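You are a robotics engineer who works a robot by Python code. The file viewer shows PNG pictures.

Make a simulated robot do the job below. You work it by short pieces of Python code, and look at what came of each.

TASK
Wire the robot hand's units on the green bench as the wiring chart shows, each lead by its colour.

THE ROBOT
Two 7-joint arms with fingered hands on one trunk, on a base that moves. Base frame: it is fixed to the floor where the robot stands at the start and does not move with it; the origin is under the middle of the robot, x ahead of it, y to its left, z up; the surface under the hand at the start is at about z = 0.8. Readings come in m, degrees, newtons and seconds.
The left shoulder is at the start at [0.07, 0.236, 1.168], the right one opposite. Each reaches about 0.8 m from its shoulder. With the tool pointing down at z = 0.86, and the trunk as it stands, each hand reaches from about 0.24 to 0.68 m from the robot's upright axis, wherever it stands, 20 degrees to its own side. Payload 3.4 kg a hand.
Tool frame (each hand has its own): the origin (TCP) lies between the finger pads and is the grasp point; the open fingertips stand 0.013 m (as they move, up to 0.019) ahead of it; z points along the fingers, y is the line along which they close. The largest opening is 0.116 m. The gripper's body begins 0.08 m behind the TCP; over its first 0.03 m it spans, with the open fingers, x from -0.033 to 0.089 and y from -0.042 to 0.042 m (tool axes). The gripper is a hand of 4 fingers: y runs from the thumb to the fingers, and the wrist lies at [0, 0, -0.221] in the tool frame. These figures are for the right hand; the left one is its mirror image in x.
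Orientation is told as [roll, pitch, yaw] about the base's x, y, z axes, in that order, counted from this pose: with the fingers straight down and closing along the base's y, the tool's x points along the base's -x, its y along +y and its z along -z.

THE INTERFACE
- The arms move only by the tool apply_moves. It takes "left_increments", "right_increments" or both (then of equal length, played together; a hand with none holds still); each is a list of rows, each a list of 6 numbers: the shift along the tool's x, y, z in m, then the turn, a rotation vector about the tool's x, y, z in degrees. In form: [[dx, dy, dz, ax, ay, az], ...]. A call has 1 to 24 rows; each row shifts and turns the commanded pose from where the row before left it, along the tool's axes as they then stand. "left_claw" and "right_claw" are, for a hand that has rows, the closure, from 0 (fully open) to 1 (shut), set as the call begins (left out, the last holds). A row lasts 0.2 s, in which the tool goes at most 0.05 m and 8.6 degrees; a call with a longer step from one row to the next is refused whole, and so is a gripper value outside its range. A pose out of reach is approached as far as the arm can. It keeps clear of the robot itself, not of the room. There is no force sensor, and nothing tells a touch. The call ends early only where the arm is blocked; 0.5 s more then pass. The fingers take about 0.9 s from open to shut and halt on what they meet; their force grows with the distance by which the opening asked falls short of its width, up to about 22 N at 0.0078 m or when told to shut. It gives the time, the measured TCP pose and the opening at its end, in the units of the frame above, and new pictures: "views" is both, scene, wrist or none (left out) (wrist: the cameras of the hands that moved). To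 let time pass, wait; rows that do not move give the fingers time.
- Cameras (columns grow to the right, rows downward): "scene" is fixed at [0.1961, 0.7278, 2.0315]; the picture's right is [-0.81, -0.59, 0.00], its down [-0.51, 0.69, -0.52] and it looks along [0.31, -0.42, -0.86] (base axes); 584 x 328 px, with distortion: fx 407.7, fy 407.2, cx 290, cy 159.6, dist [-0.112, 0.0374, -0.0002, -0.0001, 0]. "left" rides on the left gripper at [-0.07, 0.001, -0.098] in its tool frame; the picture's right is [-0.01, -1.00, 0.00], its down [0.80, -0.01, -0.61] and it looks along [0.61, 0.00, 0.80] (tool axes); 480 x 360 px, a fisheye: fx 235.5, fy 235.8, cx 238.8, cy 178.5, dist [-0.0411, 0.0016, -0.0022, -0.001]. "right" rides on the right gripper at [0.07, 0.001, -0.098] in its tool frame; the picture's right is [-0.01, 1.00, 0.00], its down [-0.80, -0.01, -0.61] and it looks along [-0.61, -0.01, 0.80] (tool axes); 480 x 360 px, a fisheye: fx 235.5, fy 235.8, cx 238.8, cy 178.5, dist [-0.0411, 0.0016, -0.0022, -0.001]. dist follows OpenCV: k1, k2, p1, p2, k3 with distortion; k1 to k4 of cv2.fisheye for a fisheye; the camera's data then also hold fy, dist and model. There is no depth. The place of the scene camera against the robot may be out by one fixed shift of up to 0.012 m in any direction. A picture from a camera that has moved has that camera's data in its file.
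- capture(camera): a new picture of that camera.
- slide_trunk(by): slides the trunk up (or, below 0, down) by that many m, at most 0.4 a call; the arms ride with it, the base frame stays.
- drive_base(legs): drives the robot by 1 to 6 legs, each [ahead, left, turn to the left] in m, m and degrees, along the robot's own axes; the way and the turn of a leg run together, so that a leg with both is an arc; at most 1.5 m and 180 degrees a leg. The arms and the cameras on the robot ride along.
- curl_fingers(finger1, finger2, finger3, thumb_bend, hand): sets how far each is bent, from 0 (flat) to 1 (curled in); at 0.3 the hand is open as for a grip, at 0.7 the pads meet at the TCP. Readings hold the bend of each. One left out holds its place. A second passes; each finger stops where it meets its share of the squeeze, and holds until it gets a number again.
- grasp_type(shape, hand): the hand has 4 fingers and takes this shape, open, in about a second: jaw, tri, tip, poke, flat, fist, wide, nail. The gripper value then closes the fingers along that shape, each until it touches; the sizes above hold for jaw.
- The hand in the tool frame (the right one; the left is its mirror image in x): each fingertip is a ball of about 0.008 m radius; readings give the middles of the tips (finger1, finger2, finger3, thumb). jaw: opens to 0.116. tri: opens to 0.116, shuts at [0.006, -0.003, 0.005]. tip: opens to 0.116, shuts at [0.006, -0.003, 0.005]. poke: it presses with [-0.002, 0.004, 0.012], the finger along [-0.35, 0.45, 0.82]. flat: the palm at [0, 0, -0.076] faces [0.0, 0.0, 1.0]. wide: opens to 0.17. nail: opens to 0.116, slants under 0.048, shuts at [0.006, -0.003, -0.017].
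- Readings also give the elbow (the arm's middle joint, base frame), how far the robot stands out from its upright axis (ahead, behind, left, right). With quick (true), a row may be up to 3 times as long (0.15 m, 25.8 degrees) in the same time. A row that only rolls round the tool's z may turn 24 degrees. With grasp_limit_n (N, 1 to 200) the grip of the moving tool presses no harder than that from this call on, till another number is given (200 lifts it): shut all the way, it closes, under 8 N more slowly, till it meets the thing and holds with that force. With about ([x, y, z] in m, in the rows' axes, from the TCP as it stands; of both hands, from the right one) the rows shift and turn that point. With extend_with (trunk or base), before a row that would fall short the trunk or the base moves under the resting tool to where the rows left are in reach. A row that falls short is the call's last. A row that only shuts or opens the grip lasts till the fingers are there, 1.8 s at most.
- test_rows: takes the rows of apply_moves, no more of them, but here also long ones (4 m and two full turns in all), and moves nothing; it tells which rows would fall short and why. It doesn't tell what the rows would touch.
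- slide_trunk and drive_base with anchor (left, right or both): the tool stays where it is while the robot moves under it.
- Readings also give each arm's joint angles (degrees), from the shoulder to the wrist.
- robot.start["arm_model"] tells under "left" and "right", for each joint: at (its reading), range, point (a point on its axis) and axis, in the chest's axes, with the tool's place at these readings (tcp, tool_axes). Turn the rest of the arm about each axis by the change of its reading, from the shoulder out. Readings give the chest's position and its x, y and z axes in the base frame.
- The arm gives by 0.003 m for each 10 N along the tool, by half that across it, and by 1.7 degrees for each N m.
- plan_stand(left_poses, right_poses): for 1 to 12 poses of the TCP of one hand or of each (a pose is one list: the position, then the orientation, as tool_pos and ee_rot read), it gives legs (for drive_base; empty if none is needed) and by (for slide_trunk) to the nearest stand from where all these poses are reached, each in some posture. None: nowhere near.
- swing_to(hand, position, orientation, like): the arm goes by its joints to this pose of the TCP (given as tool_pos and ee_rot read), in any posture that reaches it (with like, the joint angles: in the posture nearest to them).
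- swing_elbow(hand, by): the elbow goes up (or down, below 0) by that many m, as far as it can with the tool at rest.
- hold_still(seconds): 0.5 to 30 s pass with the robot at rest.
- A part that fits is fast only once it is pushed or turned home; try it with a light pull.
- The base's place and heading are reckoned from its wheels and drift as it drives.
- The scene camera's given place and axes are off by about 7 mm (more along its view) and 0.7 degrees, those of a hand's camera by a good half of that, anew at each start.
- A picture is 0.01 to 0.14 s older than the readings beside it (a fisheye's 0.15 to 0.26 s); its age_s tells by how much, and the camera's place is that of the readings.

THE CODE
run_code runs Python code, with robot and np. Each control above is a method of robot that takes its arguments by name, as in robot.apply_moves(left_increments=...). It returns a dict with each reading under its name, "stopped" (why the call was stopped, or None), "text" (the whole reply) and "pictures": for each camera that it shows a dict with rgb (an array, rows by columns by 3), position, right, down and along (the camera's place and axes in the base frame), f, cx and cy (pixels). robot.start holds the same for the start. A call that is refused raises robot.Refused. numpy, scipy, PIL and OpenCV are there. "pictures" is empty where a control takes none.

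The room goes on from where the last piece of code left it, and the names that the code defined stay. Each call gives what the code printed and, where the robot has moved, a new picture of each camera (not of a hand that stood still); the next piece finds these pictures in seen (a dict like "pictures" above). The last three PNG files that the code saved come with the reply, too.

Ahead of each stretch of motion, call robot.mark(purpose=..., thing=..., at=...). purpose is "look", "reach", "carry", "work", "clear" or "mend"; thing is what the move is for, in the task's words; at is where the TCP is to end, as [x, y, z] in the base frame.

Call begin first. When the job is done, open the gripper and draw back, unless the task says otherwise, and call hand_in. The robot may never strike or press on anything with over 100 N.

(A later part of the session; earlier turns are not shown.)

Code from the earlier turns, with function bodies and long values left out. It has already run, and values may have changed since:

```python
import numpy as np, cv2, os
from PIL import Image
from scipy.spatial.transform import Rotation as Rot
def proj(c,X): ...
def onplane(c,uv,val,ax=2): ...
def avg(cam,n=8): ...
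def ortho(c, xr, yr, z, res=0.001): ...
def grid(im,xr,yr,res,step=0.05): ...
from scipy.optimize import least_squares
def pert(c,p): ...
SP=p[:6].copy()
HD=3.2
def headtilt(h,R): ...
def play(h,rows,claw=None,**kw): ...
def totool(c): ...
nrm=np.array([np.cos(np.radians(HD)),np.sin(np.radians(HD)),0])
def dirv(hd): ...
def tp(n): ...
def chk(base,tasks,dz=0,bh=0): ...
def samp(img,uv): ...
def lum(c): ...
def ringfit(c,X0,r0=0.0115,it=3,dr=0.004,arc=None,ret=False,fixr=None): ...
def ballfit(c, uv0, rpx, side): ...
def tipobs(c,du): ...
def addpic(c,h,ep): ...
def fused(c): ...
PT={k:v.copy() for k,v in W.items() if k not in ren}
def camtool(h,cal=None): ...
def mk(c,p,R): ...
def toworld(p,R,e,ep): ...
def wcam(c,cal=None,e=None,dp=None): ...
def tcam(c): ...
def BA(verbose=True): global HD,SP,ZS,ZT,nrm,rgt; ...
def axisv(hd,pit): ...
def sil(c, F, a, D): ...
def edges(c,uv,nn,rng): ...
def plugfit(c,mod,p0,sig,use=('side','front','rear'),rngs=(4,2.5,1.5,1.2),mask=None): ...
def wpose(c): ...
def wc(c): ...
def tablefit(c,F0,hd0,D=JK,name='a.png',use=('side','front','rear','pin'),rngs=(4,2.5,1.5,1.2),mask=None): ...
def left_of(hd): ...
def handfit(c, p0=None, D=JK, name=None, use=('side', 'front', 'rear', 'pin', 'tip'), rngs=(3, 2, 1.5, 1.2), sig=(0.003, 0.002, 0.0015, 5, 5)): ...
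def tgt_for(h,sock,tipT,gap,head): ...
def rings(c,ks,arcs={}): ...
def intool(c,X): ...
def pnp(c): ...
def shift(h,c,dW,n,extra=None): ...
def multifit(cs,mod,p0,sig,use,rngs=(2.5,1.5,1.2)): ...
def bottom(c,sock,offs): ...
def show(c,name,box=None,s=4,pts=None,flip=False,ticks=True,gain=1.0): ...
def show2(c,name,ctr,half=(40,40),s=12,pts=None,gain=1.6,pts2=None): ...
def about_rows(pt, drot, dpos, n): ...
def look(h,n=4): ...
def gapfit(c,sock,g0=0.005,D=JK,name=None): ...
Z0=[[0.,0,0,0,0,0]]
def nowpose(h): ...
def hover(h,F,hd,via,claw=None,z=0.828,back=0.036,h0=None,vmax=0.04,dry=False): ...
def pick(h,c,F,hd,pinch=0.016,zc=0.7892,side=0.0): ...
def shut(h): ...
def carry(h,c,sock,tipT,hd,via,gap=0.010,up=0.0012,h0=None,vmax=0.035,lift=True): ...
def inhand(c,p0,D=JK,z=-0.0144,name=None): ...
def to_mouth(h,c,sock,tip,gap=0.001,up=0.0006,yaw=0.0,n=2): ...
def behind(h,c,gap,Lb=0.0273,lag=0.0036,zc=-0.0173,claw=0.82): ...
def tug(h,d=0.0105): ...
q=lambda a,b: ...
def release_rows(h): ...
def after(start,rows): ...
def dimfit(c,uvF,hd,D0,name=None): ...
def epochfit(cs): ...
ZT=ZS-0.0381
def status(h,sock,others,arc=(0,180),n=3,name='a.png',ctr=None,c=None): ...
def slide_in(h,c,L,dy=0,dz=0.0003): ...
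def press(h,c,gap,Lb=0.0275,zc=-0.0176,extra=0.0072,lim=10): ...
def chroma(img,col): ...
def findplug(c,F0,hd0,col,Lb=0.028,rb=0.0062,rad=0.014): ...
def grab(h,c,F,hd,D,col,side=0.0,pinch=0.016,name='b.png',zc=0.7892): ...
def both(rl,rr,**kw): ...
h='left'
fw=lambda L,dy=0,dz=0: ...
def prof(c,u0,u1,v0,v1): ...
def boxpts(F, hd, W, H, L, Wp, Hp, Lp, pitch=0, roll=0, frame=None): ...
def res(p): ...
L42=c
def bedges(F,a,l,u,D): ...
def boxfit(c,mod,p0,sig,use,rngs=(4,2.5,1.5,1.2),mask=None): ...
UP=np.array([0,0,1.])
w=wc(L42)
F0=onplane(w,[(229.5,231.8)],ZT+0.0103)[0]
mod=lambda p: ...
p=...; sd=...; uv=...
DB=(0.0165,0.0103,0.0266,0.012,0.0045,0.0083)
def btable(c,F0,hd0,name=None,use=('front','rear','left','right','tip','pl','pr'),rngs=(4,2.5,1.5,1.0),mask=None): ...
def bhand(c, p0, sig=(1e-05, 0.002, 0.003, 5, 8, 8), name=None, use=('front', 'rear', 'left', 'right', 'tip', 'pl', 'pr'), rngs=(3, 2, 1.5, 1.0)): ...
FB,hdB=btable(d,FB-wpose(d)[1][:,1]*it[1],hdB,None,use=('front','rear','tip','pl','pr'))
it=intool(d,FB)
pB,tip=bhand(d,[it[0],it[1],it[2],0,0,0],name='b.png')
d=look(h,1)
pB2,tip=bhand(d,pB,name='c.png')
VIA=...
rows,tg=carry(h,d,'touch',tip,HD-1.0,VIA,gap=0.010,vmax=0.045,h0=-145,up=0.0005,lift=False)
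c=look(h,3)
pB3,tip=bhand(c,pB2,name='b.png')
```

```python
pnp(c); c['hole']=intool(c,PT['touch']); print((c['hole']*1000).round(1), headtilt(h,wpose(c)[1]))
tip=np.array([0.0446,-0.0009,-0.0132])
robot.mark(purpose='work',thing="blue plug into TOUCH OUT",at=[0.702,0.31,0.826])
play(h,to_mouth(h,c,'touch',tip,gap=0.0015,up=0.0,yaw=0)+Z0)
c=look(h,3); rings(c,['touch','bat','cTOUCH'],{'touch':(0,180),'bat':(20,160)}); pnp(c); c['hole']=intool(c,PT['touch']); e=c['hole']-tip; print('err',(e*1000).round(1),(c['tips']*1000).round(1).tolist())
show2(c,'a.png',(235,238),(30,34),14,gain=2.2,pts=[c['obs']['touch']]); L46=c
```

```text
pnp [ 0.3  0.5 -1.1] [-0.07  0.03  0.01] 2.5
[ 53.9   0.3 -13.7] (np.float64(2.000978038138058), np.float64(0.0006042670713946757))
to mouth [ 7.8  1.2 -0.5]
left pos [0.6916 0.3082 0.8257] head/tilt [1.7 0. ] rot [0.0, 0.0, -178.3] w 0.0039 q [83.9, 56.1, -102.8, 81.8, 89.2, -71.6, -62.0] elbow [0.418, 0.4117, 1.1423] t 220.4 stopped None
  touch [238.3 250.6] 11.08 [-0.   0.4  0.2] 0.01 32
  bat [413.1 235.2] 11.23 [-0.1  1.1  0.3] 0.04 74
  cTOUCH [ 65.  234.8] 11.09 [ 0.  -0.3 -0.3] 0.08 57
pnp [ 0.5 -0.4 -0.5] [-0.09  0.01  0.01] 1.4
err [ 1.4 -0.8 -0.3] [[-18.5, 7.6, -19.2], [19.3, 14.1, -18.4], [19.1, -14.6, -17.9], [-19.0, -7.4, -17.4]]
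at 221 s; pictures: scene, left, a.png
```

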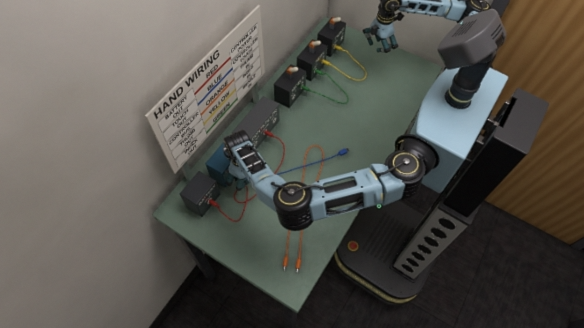

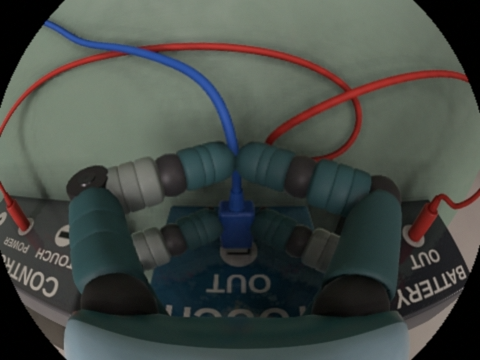

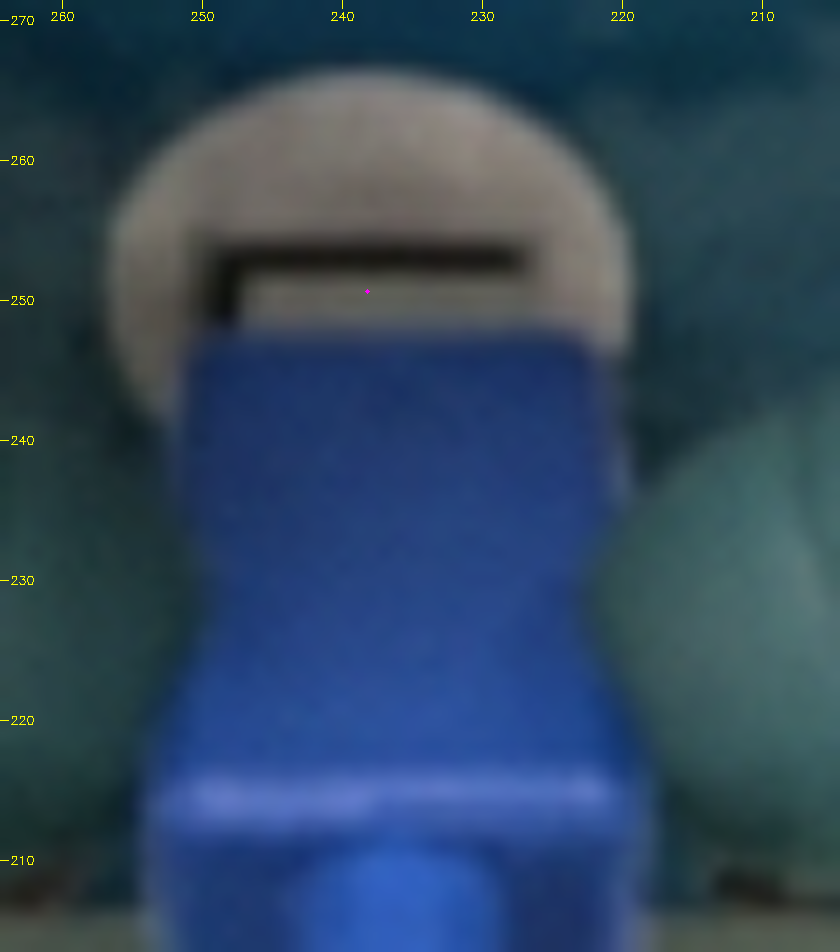

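```python
nT=wpose(c)[1].T@nrm
def bl_look(sock,n=3,name='a.png'):
    oth={'touch':['bat','cTOUCH'],'cTOUCH':['touch','midOUT']}[sock]
    c=look(h,n); rings(c,[sock]+oth,{sock:(15,165),oth[0]:(20,160)}); pnp(c); c['hole']=intool(c,PT[sock]); print('hole',(c['hole']*1000).round(1),(c['tips']*1000).round(1).tolist())
    show2(c,name,(235,232),(30,36),13,gain=2.4,pts=[c['obs'][sock]]); return c
play(h,[fw(0.0006,-0.0010,0)]+Z0*2)
c=bl_look('touch'); L47=c; e=c['hole']-tip; print('err',(e*1000).round(1))
if abs(e[1])<0.0005 and abs(e[2])<0.0009:
    play(h,[fw(0.0022,e[1],0),fw(0.0022)]+Z0*2)
    c=bl_look('touch',name='b.png'); L48=c
```

```text
left pos [0.692  0.3091 0.8242] head/tilt [1.7 0.1] rot [0.0, 0.1, -178.3] w 0.0039 q [83.8, 56.0, -102.8, 81.4, 89.2, -71.5, -62.3] elbow [0.4199, 0.4089, 1.1416] t 221.3 stopped None
  touch [236.8 250.2] 11.12 [-0.   0.6  0.2] 0.01 33
  bat [413.1 234.8] 11.3 [-0.1  1.2  0.4] 0.08 73
  cTOUCH [ 63.8 234.4] 11.09 [-0.   0.2 -0.3] 0.09 62
pnp [ 0.4 -0.6 -0.4] [-0.12  0.   -0.01] 1.7
hole [ 45.2  -0.9 -13.8] [[-18.5, 7.6, -19.2], [19.3, 14.1, -18.4], [19.1, -14.6, -17.9], [-19.0, -7.4, -17.4]]
err [ 0.6  0.  -0.6]
left pos [0.6952 0.3081 0.825 ] head/tilt [1.7 0.1] rot [0.0, 0.1, -178.3] w 0.0039 q [83.7, 55.1, -102.6, 80.1, 89.5, -71.7, -62.8] elbow [0.42, 0.4069, 1.1428] t 222.4 stopped None
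  touch [237.3 246.9] 11.13 [ 0.  -0.4 -0.5] 0.03 30
  bat [414.3 231.7] 11.5 [-0.   0.3 -0.5] 0.02 71
  cTOUCH [ 62.9 231.8] 11.04 [ 0.  -0.9 -0.9] 0.09 66
pnp [0.4 0.3 0.3] [-0.06 -0.01  0.02] 0.8
hole [ 42.8  -1.2 -13.1] [[-18.5, 7.6, -19.2], [19.3, 14.1, -18.4], [19.1, -14.6, -17.9], [-19.0, -7.4, -17.4]]
at 222 s; pictures: scene, left, a.png, b.png
```

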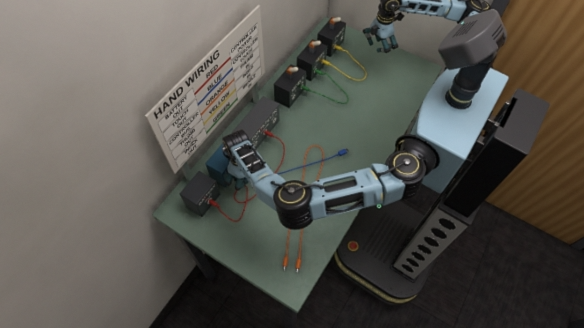

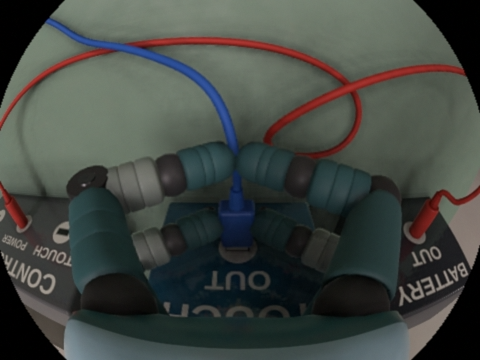

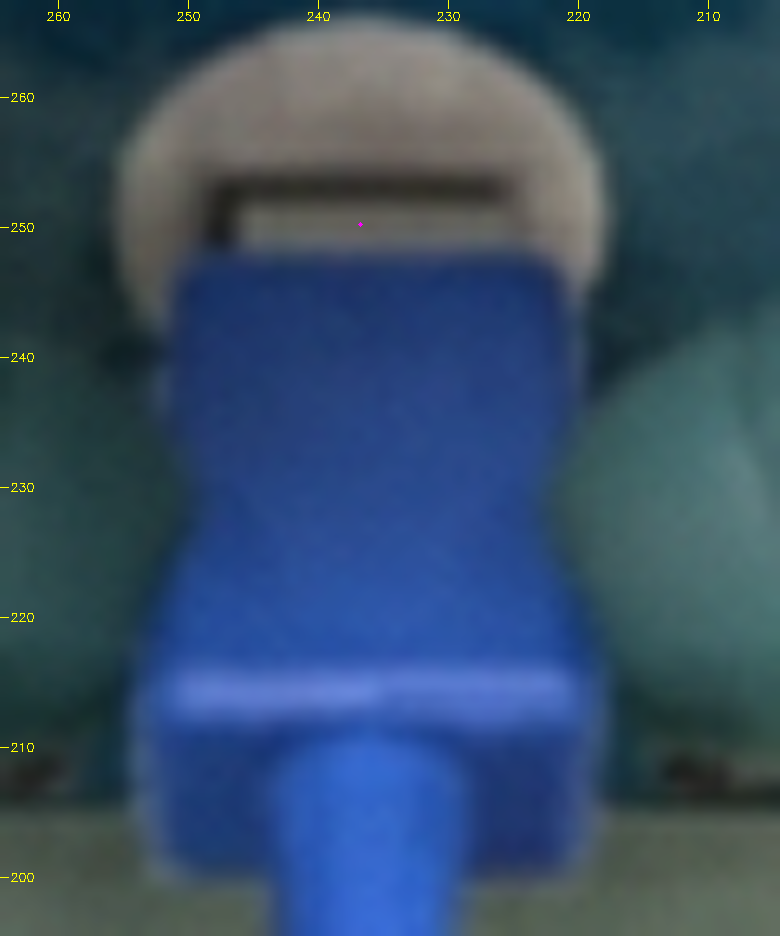

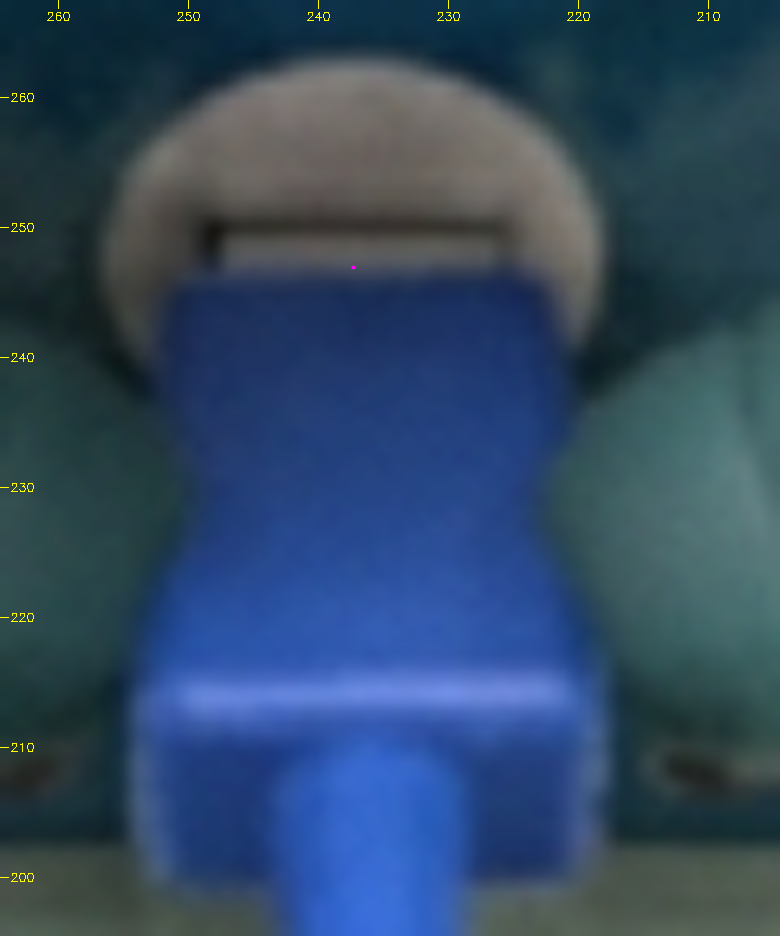

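```python
play(h,[fw(0.003,-0.0003,0.0006),fw(0.004),fw(0.004)]+Z0,claw=1.0,grasp_limit_n=16)
play(h,Z0,claw=1.0,grasp_limit_n=8)
c=bl_look('touch',name='b.png'); L49=c
```

```text
left pos [0.701  0.3082 0.8236] head/tilt [1.4 0.2] rot [0.0, 0.2, -178.6] w 0.0034 q [83.2, 53.4, -102.2, 77.0, 89.9, -71.7, -64.2] elbow [0.4287, 0.4006, 1.1429] t 223.4 stopped None
left pos [0.7022 0.3092 0.8257] head/tilt [1.4 0.3] rot [0.0, 0.3, -178.6] w 0.0031 q [83.2, 53.4, -102.2, 77.1, 89.9, -71.6, -64.1] elbow [0.4287, 0.4006, 1.1429] t 224.1 stopped None
  touch [236.2 239.9] 11.05 [-0.   0.   0.8] 0.08 17
  bat [418.8 225. ] 11.42 [ 0.  -0.   0.9] 0.08 73
  cTOUCH [ 57.4 225.4] 11.13 [ 0.  -0.5  0.1] 0.09 79
pnp [ 0.1 -0.1 -0.7] [-0.06  0.01  0.07] 1.6
hole [ 35.1  -0.4 -13.7] [[-19.1, 7.1, -18.0], [19.1, 14.1, -17.8], [19.1, -14.6, -17.9], [-19.1, -5.9, -16.9]]
at 224 s; pictures: scene, left, b.png
```

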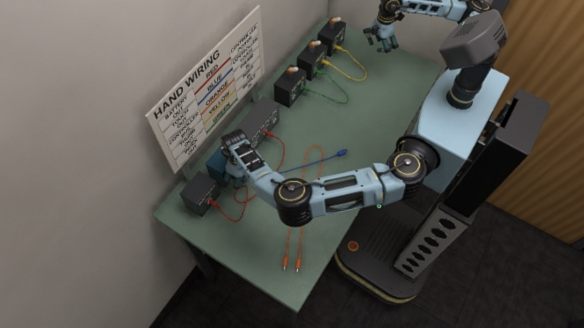

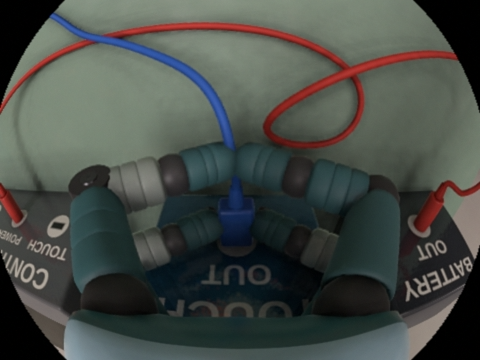

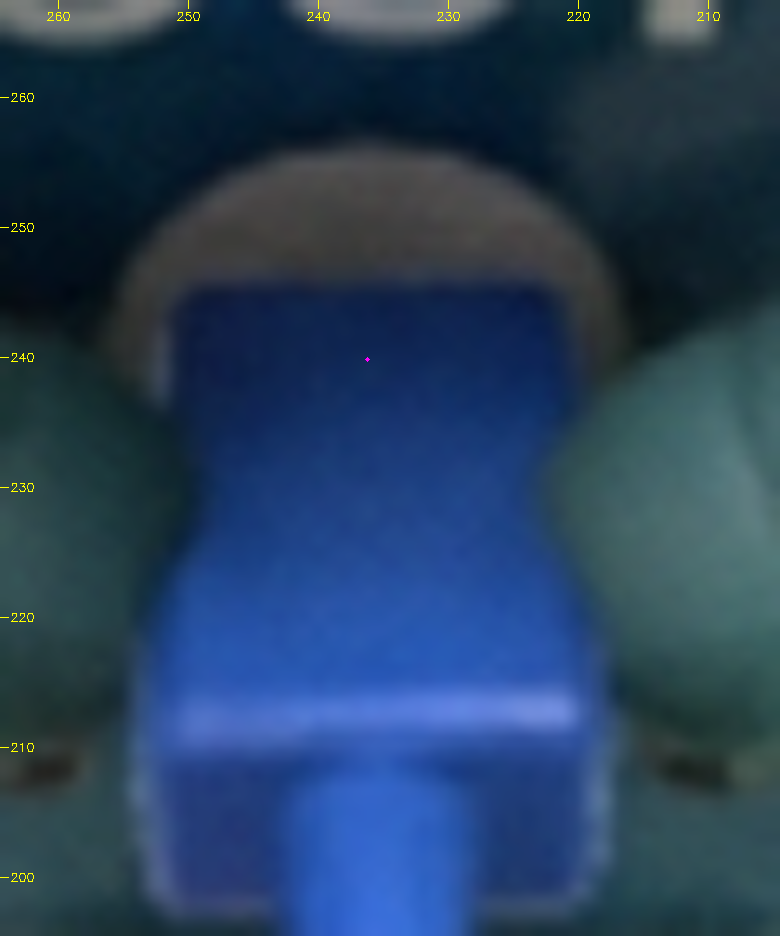

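```python
def bgap(c,sock,g0=0.001,name=None):
    w=wc(c); mod=lambda p:(PT[sock]-p[0]*nrm,nrm,left_of(HD),UP,DB)
    p,uv,sd=boxfit(w,mod,[g0],[.01],('front',),(3,2,1.2)); print('gap mm',round(p[0]*1000,2))
    if name: show2(c,name,(235,int(uv[:,1].mean())+5),(30,36),13,gain=2.4,pts=uv)
    return p[0]
bgap(L49,'touch')
play(h,[fw(0.003)]+Z0,claw=1.0,grasp_limit_n=18)
play(h,Z0,claw=1.0,grasp_limit_n=8)
c=bl_look('touch',name='b.png'); L50=c; g=bgap(c,'touch',name='a.png')
```

```text
gap mm 0.83
left pos [0.7022 0.3095 0.8248] head/tilt [1.5 0.3] rot [0.0, 0.3, -178.5] w 0.0026 q [83.0, 52.9, -102.1, 76.3, 90.0, -71.7, -64.4] elbow [0.4317, 0.399, 1.14] t 224.8 stopped None
left pos [0.7027 0.3094 0.825 ] head/tilt [1.5 0.3] rot [0.0, 0.3, -178.5] w 0.0025 q [83.1, 53.1, -102.0, 76.5, 89.9, -71.7, -64.4] elbow [0.4304, 0.3998, 1.1423] t 225.5 stopped None
  touch [236.3 238.4] 11.15 [-0.   0.2 -0.2] 0.04 17
  bat [419.5 224. ] 11.39 [-0.1  1.6 -0.2] 0.08 71
  cTOUCH [ 56.8 224.2] 11.22 [ 0.1 -1.1 -0.6] 0.08 79
pnp [ 1.  -0.2 -0.4] [-0.05  0.01 -0.  ] 1.6
hole [ 34.   -0.5 -13.6] [[-18.6, 7.3, -18.3], [19.4, 12.8, -17.7], [19.1, -14.6, -17.9], [-19.3, -5.9, -18.3]]
gap mm 0.62
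at 226 s; pictures: scene, b.png, a.png
```

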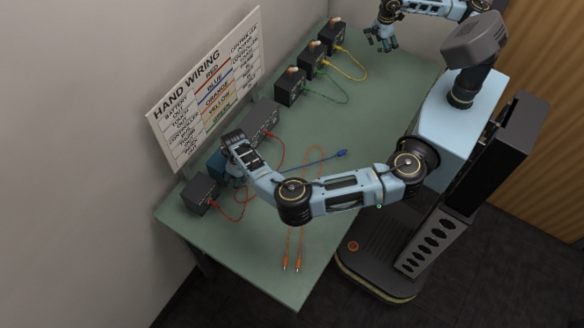

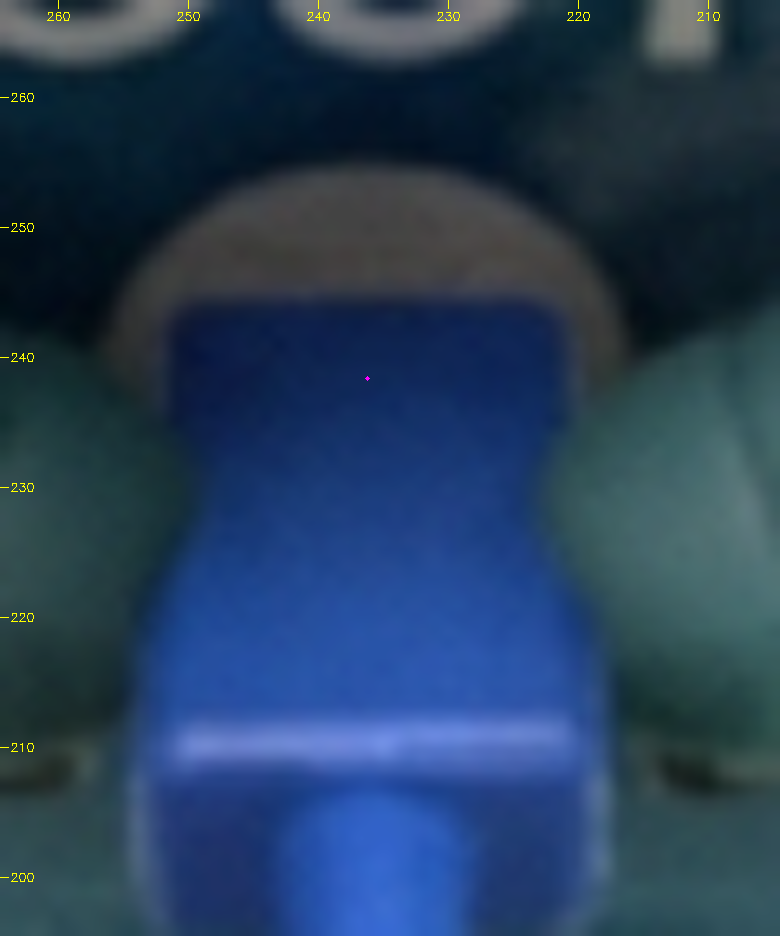

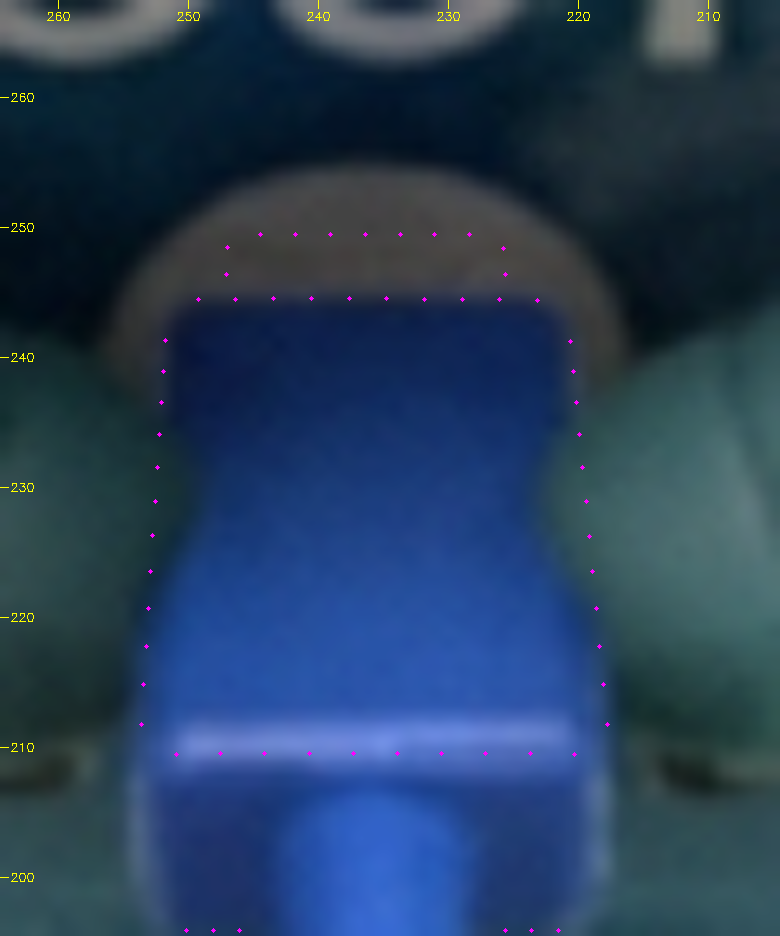

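```python
play(h,[fw(-0.0037)]*3+Z0*2,claw=1.0,grasp_limit_n=5)
c=bl_look('touch',name='b.png'); L51=c; g=bgap(c,'touch',name='a.png')
S=pert(avg('scene',6),SP)
xr,yr=(0.33,0.80),(-0.25,0.56)
Image.fromarray(grid(ortho(S,xr,yr,ZT+0.005,0.0007),xr,yr,0.0007)).save('b.png')
```

```text
left pos [0.7005 0.3082 0.8238] head/tilt [ 1.6 -0. ] rot [0.2, 0.0, -178.4] w 0.0026 q [83.2, 54.6, -101.9, 79.0, 89.4, -71.9, -63.3] elbow [0.4215, 0.4036, 1.1399] t 226.9 stopped None
  touch [237.4 242.2] 11.2 [ 0.  -0.2 -0.4] 0.01 17
  bat [419.1 227.2] 11.67 [-0.1  1.5 -0.7] 0.08 69
  cTOUCH [ 58.4 227.2] 11.19 [ 0.1 -1.3 -0.5] 0.09 74
pnp [ 1.   0.2 -0.3] [ 0.    0.01 -0.05] 1.7
hole [ 36.4  -1.2 -14.4] [[-18.6, 7.3, -18.3], [18.9, 14.6, -18.1], [18.7, -15.0, -17.7], [-19.3, -5.9, -18.3]]
gap mm 1.08
at 227 s; pictures: scene, left, a.png, b.png
```

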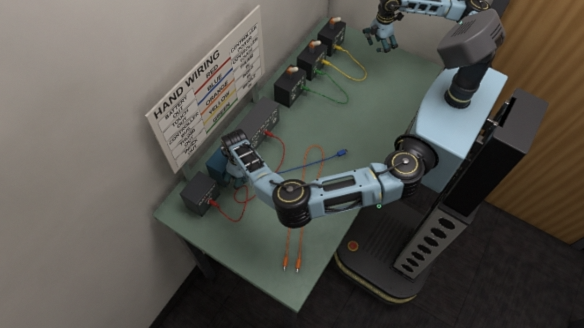

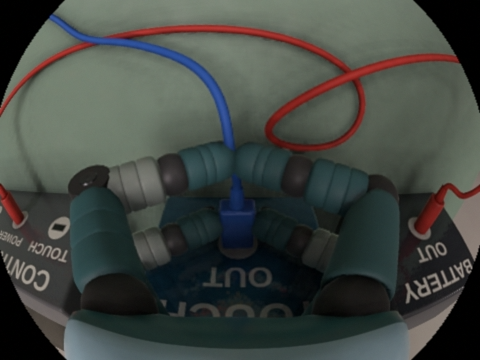

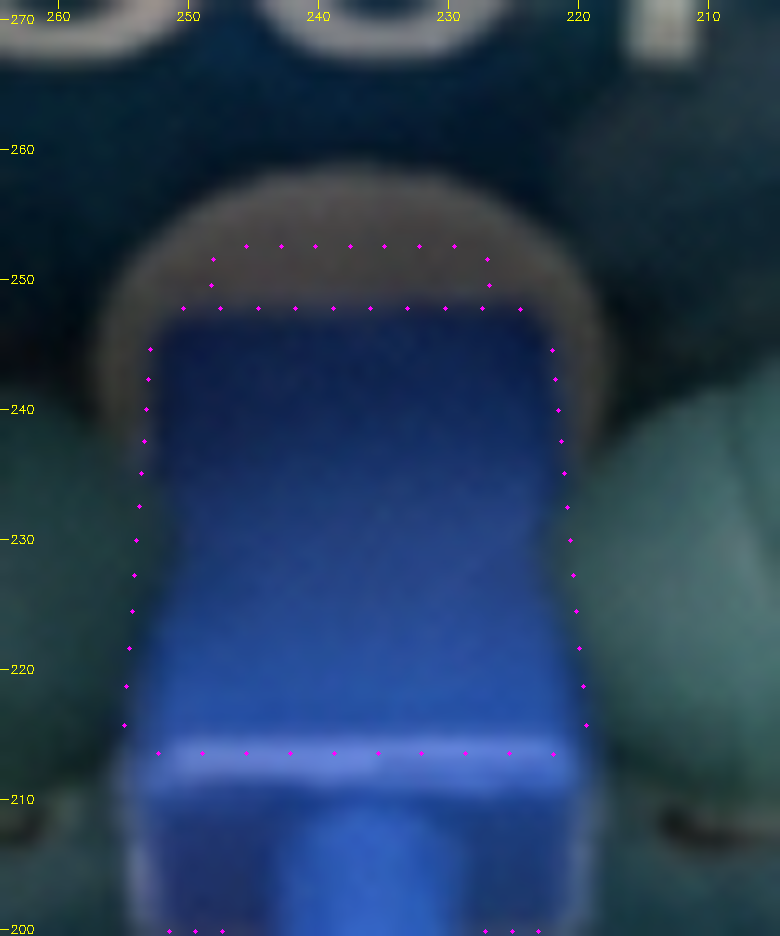

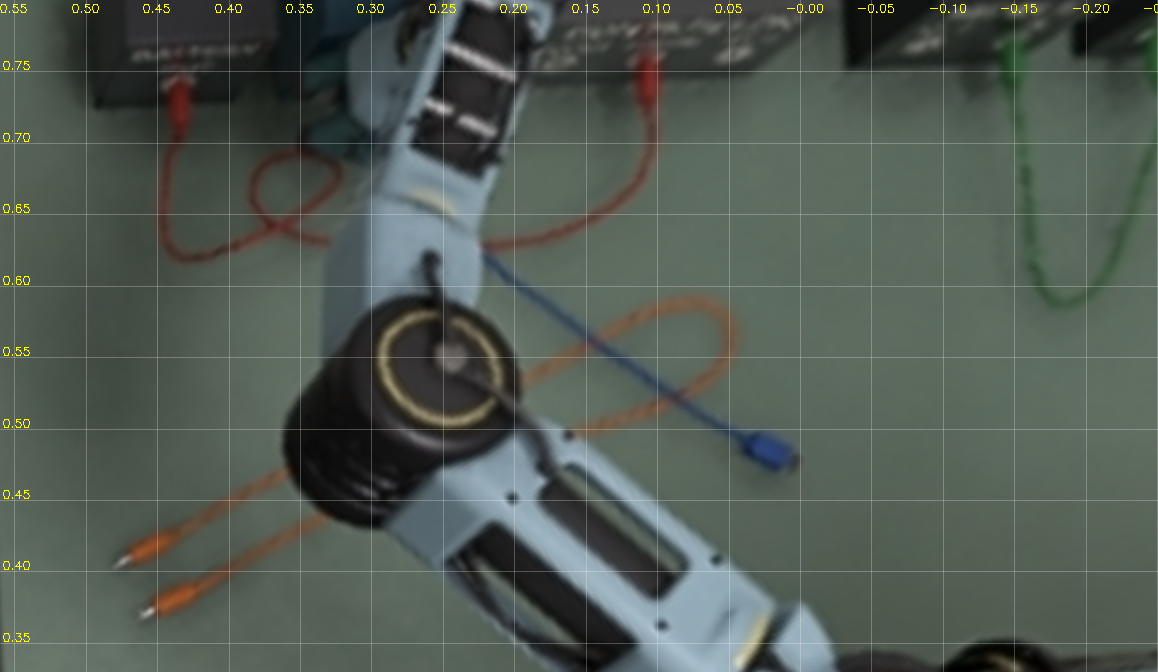

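```python
robot.mark(purpose='clear',thing="blue plug in TOUCH OUT",at=[0.675,0.305,0.875])
play(h,Z0+[[-0.001,0.001,-0.002,0,0,0],[-0.003,0.002,-0.008,0,0,0],[-0.008,0.002,-0.02,0,0,0],[-0.010,0,-0.025,0,0,0]],claw=0.60)
robot.mark(purpose='reach',thing="blue lead's second plug",at=[0.494,0.038,0.79])
F,hd=np.array([0.478,0.009,ZT+0.005]),-117.0
rows,tg=hover(h,F,hd,[(np.array([0.60,0.22,0.91]),-40,0),(np.array([0.52,0.08,0.89]),-100,0)],h0=0,vmax=0.045,z=0.828)
play(h,rows+Z0,claw=0.74)
c=look(h,4); L52=c
show2(c,'b.png',(235,190),(65,55),8)
```

```text
left pos [0.6755 0.3034 0.8787] head/tilt [1.6 0.1] rot [0.1, 0.1, -178.4] w 0.0465 q [90.9, 61.1, -102.4, 90.7, 90.3, -78.1, -58.7] elbow [0.4018, 0.4248, 1.1641] t 229.2 stopped None
16 rows
every row is in reach
left fingertips at the last pose, as now bent (base frame): [[0.481, 0.068, 0.843], [0.463, 0.034, 0.843], [0.513, 0.008, 0.842], [0.53, 0.042, 0.843]]
left pos [0.4965 0.0373 0.8289] head/tilt [-117.4    0.2] rot [0.2, 0.2, 62.6] w 0.0302 q [84.8, 34.4, -108.4, 124.2, 74.1, -74.9, -114.7] elbow [0.4832, 0.3304, 1.138] t 233.4 stopped None
at 233 s; pictures: scene, left, b.png
```

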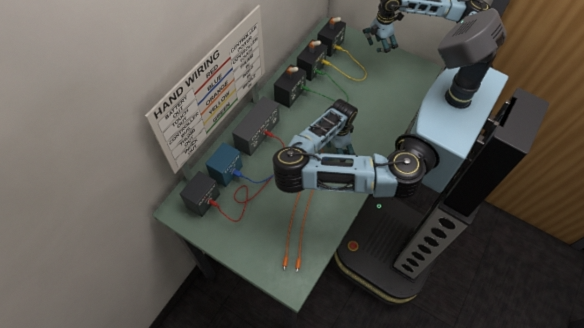

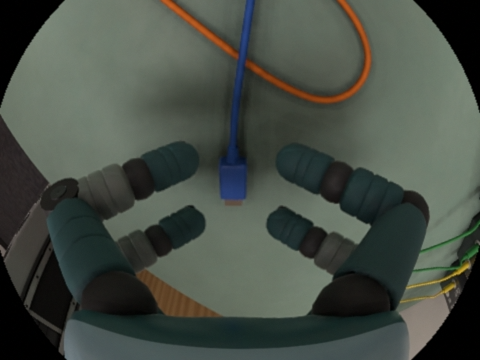

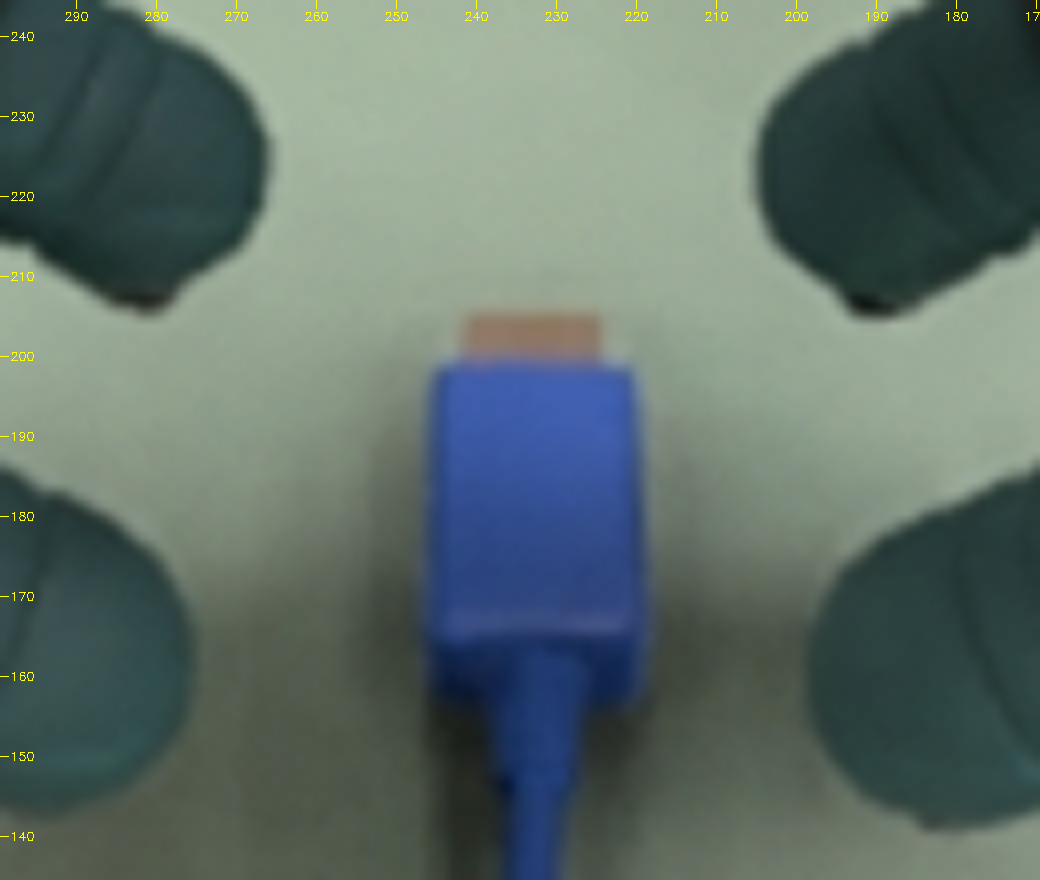

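```python
F0=onplane(wc(c),[(232.8,199.2)],ZT+DB[1])[0]
FB,hdB=btable(c,F0,-116,None)
d=pick(h,c,FB,hdB,pinch=0.0175,zc=0.7885)
FB,hdB=btable(d,FB,hdB,None); L53=d
it=intool(d,FB); assert abs(it[1])<0.004 and 0.031<it[0]<0.040
robot.mark(purpose='carry',thing="blue lead's second plug to CONTROLLER TOUCH",at=[0.69,0.179,0.826])
play(h,[[0,0,-0.0003,0,0,0]]+Z0*3,claw=1.0,grasp_limit_n=8)
d=look(h,3); print((d['tips']*1000).round(1).tolist(),wpose(d)[0].round(4)); L54=d
FB,hdB=btable(d,FB-wpose(d)[1][:,1]*it[1],hdB,None,use=('front','rear','tip','pl','pr')); it=intool(d,FB)
pB,tip=bhand(d,[it[0],it[1],it[2],0,0,0],name='c.png')
assert abs(pB[3])<5 and abs(pB[5])<6 and 0.027<d['tips'][1,1]-d['tips'][2,1]<0.034
VIA=[(np.array([0.505,0.052,0.85]),-112,0),(np.array([0.565,0.10,0.88]),-70,0),(np.array([0.62,0.168,0.87]),-18,0)]
rows,tg=carry(h,d,'cTOUCH',tip,HD+pB[3]*0.8,VIA,gap=0.010,vmax=0.04,h0=-117,up=0.0005)
play(h,rows+Z0)
c=bl_look('cTOUCH'); L55=c
pB3,tip3=bhand(c,pB,name='b.png',use=('front','rear','left','right','rbl','rbr'),rngs=(1.5,1.2))
```

```text
blue [ 4.771000e-01  9.700000e-03 -1.163063e+02] in tool [34.7  2.  24. ]
left pos [0.4965 0.0402 0.7922] head/tilt [-116.9   -0.2] rot [0.0, -0.2, 63.1] w 0.0308 q [80.6, 33.1, -111.6, 120.7, 68.4, -71.9, -114.0] elbow [0.4825, 0.3271, 1.1186] t 235.2 stopped None
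down [[-0.0193, 0.0231, -0.0174], [0.019, 0.0229, -0.0185], [0.0185, -0.0226, -0.0187], [-0.0181, -0.0228, -0.0171]] [0.4944 0.0423 0.7918]
blue [ 4.778000e-01  1.040000e-02 -1.165225e+02] in tool [ 35.9   0.5 -14.1]
left pos [0.4967 0.0404 0.7922] head/tilt [-117.1   -0.6] rot [0.0, -0.6, 62.9] w 0.0037 q [80.6, 33.0, -111.7, 120.8, 68.3, -72.1, -113.8] elbow [0.4825, 0.3271, 1.1186] t 236.7 stopped None
[[-19.3, 9.1, -16.9], [18.7, 17.1, -17.8], [18.6, -15.6, -17.7], [-18.6, -6.3, -17.0]] [0.4942 0.0431 0.7916]
blue [ 4.77600e-01  1.07000e-02 -1.15712e+02] in tool [ 36.3   0.2 -14.5]
in hand [ 36.3   0.2 -14.5] yaw,pitch,roll [-1.5  0.7  0.3] sd [0.  0.1 0.1] [0.6 0.3 1.1] tip [ 44.6   0.  -14.6]
21 rows
every row is in reach
left fingertips at the last pose, as now bent (base frame): [[0.67, 0.171, 0.838], [0.708, 0.164, 0.839], [0.707, 0.197, 0.839], [0.669, 0.186, 0.838]]
left pos [0.689  0.1814 0.8203] head/tilt [1.8 0.2] rot [0.2, 0.2, -178.2] w 0.0022 q [81.0, 43.3, -99.7, 86.2, 84.3, -73.4, -43.8] elbow [0.4597, 0.3655, 1.1301] t 241.3 stopped None
  cTOUCH [231.8 263.7] 11.04 [-0.   0.3  0.2] 0.01 46
  touch [407.1 247.7] 11.07 [-0.1  1.   0.5] 0.02 54
  midOUT [  0.7 225.7] 11.18 [-0.   0.8 -0.3] 0.19 64
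pnp [ 0.3 -0.3 -0.4] [-0.13  0.01 -0.07] 1.7
hole [ 54.1   2.  -17.9] [[-19.0, 8.2, -18.8], [19.4, 15.0, -17.9], [18.8, -13.5, -17.4], [-19.3, -4.9, -16.7]]
in hand [ 36.3   0.  -14.7] yaw,pitch,roll [-1.4  0.1 -0.8] sd [0.  0.4 0.2] [2.5 0.5 2.6] tip [ 44.6  -0.2 -14.7]
at 242 s; pictures: scene, left, c.png, a.png, b.png
```

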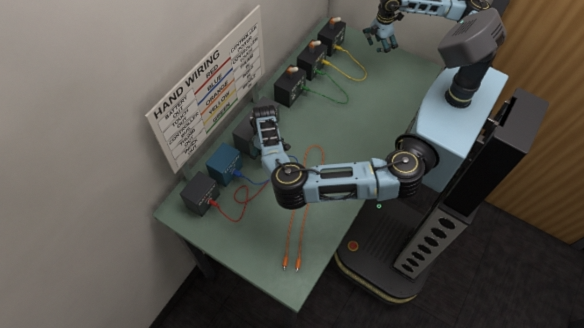

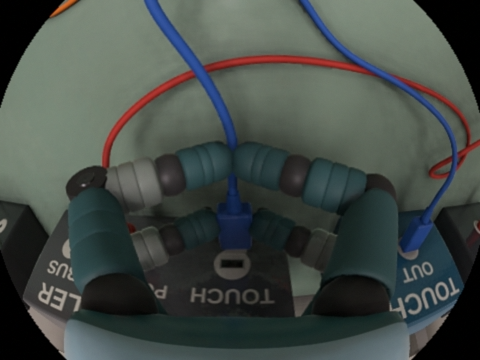

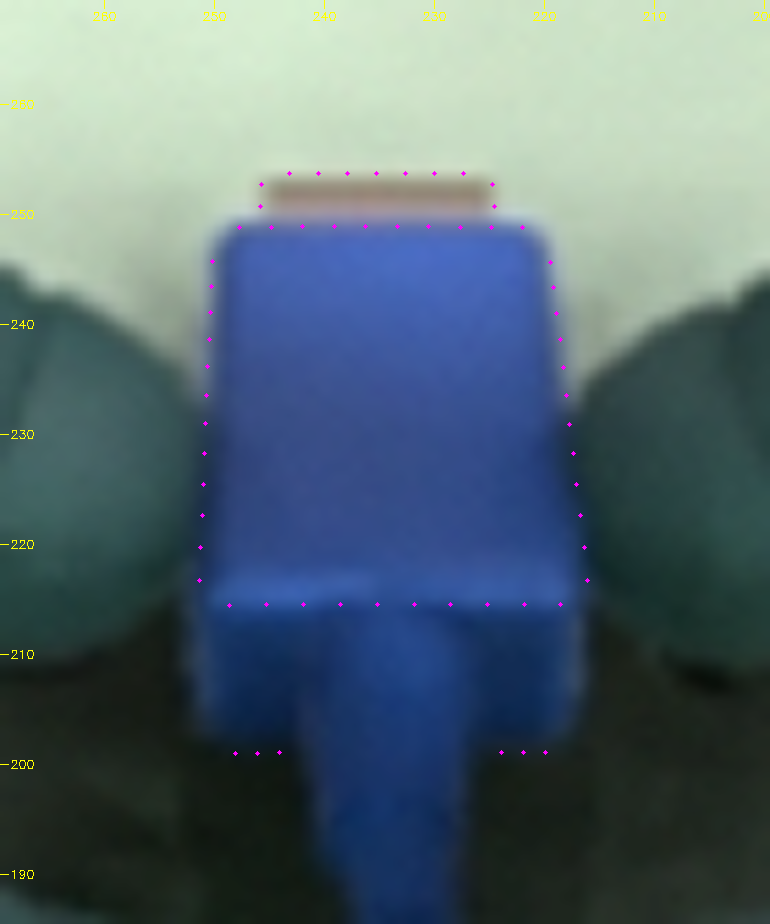

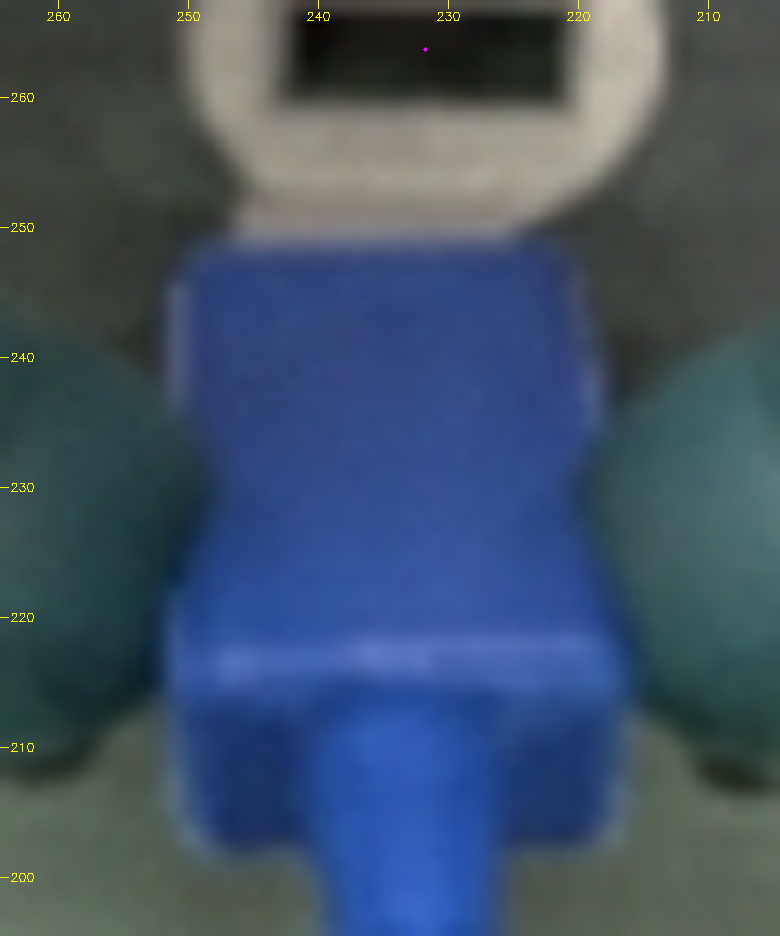

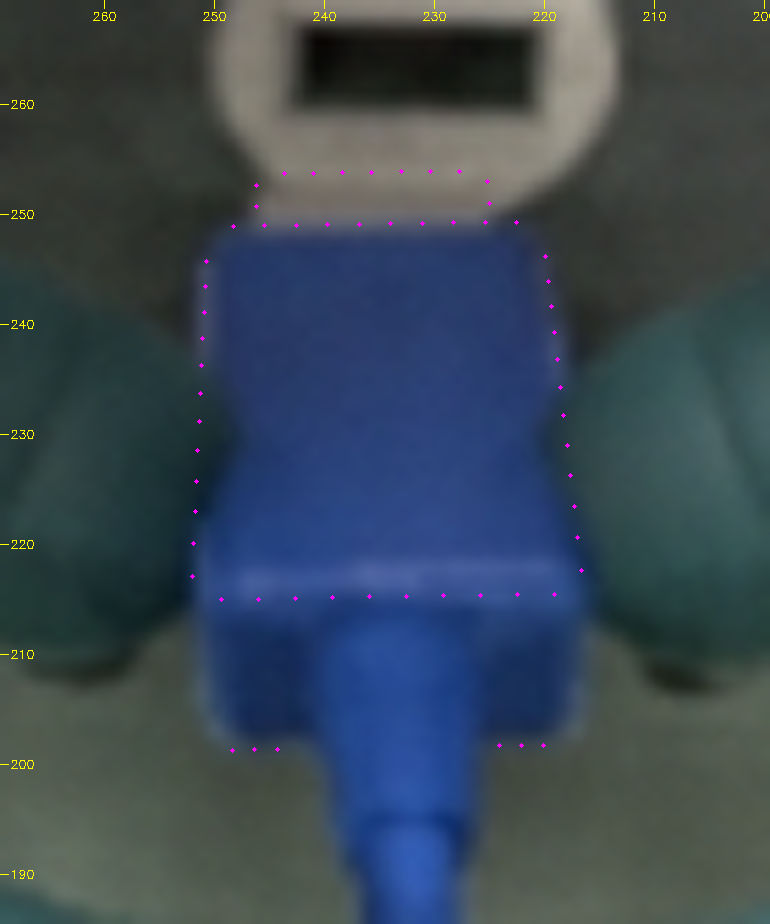

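```python
tip=np.array([0.0446,0.0000,-0.0143])
robot.mark(purpose='work',thing="blue plug into CONTROLLER TOUCH",at=[0.707,0.179,0.824])
play(h,to_mouth(h,c,'cTOUCH',tip,gap=0.0012,up=0.0,yaw=0)+Z0)
c=bl_look('cTOUCH'); L56=c; print('err',((c['hole']-tip)*1000).round(1))
```

```text
to mouth [ 8.3  2.1 -3.6]
left pos [0.6981 0.1795 0.8238] head/tilt [1.8 0.2] rot [0.3, 0.2, -178.2] w 0.0022 q [81.2, 42.0, -99.1, 84.1, 84.8, -74.0, -44.7] elbow [0.4609, 0.3598, 1.1288] t 243.1 stopped None
  cTOUCH [235.2 252.9] 10.91 [-0.   0.9  1.6] 0.01 32
  touch [411.5 237.5] 11.33 [-0.   0.7  1.3] 0.07 53
  midOUT [  0.3 218.7] 9.72 [-0.3  5.1  0.6] 0.32 60
pnp [-0.8 -0.9 -0.7] [-0.17  0.   -0.15] 6.4
hole [ 47.    0.1 -14.3] [[-19.0, 8.2, -18.8], [19.4, 15.0, -17.9], [18.8, -13.5, -17.4], [-19.3, -4.9, -16.7]]
err [2.4 0.1 0. ]
at 243 s; pictures: scene, left, a.png
```

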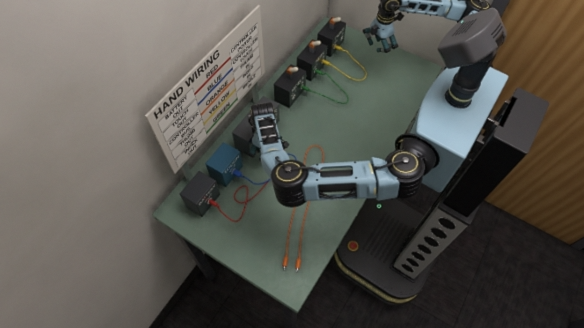

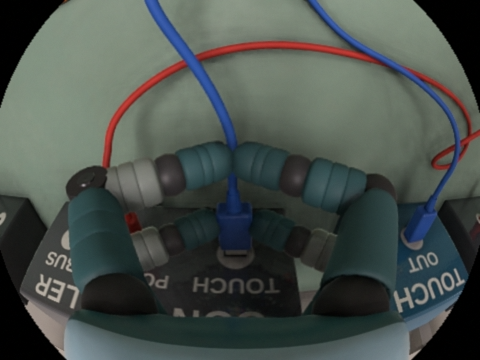

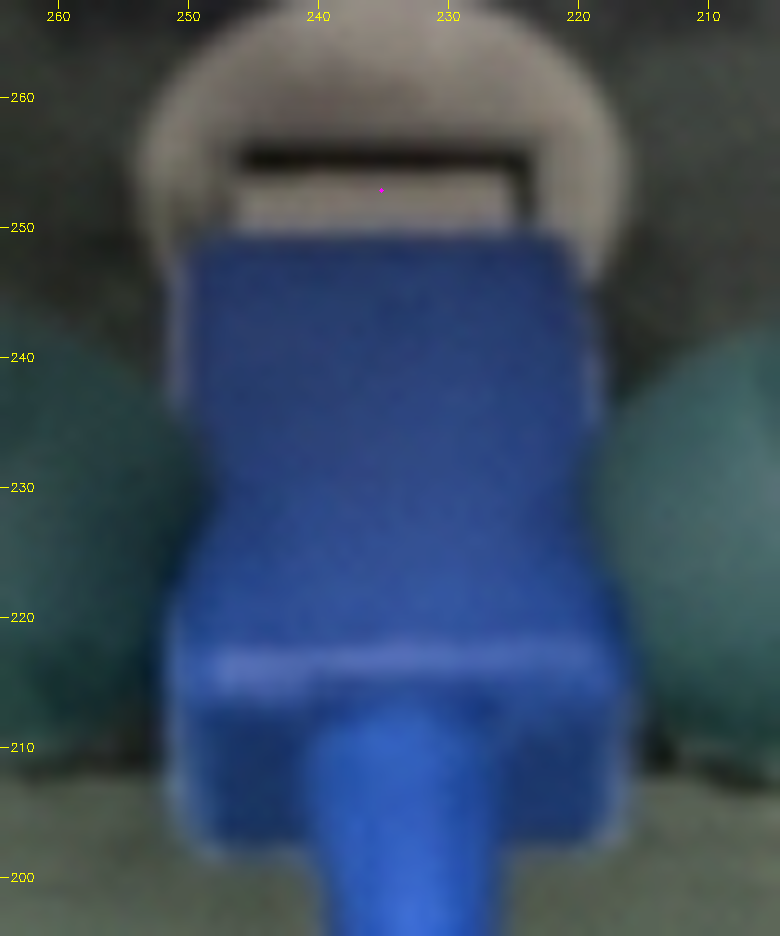

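```python
def bl_look(sock,n=3,name='a.png'):
    oth={'touch':['bat','cTOUCH'],'cTOUCH':['touch']}[sock]
    c=look(h,n); rings(c,[sock]+oth,{sock:(15,165),oth[0]:(20,160)}); pnp(c); c['hole']=intool(c,PT[sock]); print('hole',(c['hole']*1000).round(1),(c['tips']*1000).round(1).tolist())
    show2(c,name,(235,236),(30,36),13,gain=2.4,pts=[c['obs'][sock]]); return c
nT=wpose(c)[1].T@nrm
play(h,[fw(0.0012,0.0004,0.0005),fw(0.0034)]+Z0*2)
c=bl_look('cTOUCH'); L57=c; g=bgap(c,'cTOUCH',0.0065)
```

```text
left pos [0.7001 0.18   0.8255] head/tilt [1.8 0.3] rot [0.2, 0.3, -178.2] w 0.0022 q [81.0, 41.2, -99.0, 82.6, 84.9, -73.9, -45.4] elbow [0.4637, 0.3583, 1.1312] t 244.1 stopped None
  cTOUCH [236.  249.6] 11.04 [-0.   0.2  1.5] 0.01 29
  touch [414.1 234.8] 11.08 [-0.   0.2  1.8] 0.02 55
pnp [-0.1 -0.2 -1.4] [-0.08  0.03 -0.  ] 2.6
hole [ 43.4  -0.4 -14.6] [[-19.0, 8.2, -18.8], [19.4, 15.0, -17.9], [18.8, -13.5, -17.4], [-19.3, -4.9, -16.7]]
gap mm 5.02
at 244 s; pictures: scene, left, a.png
```

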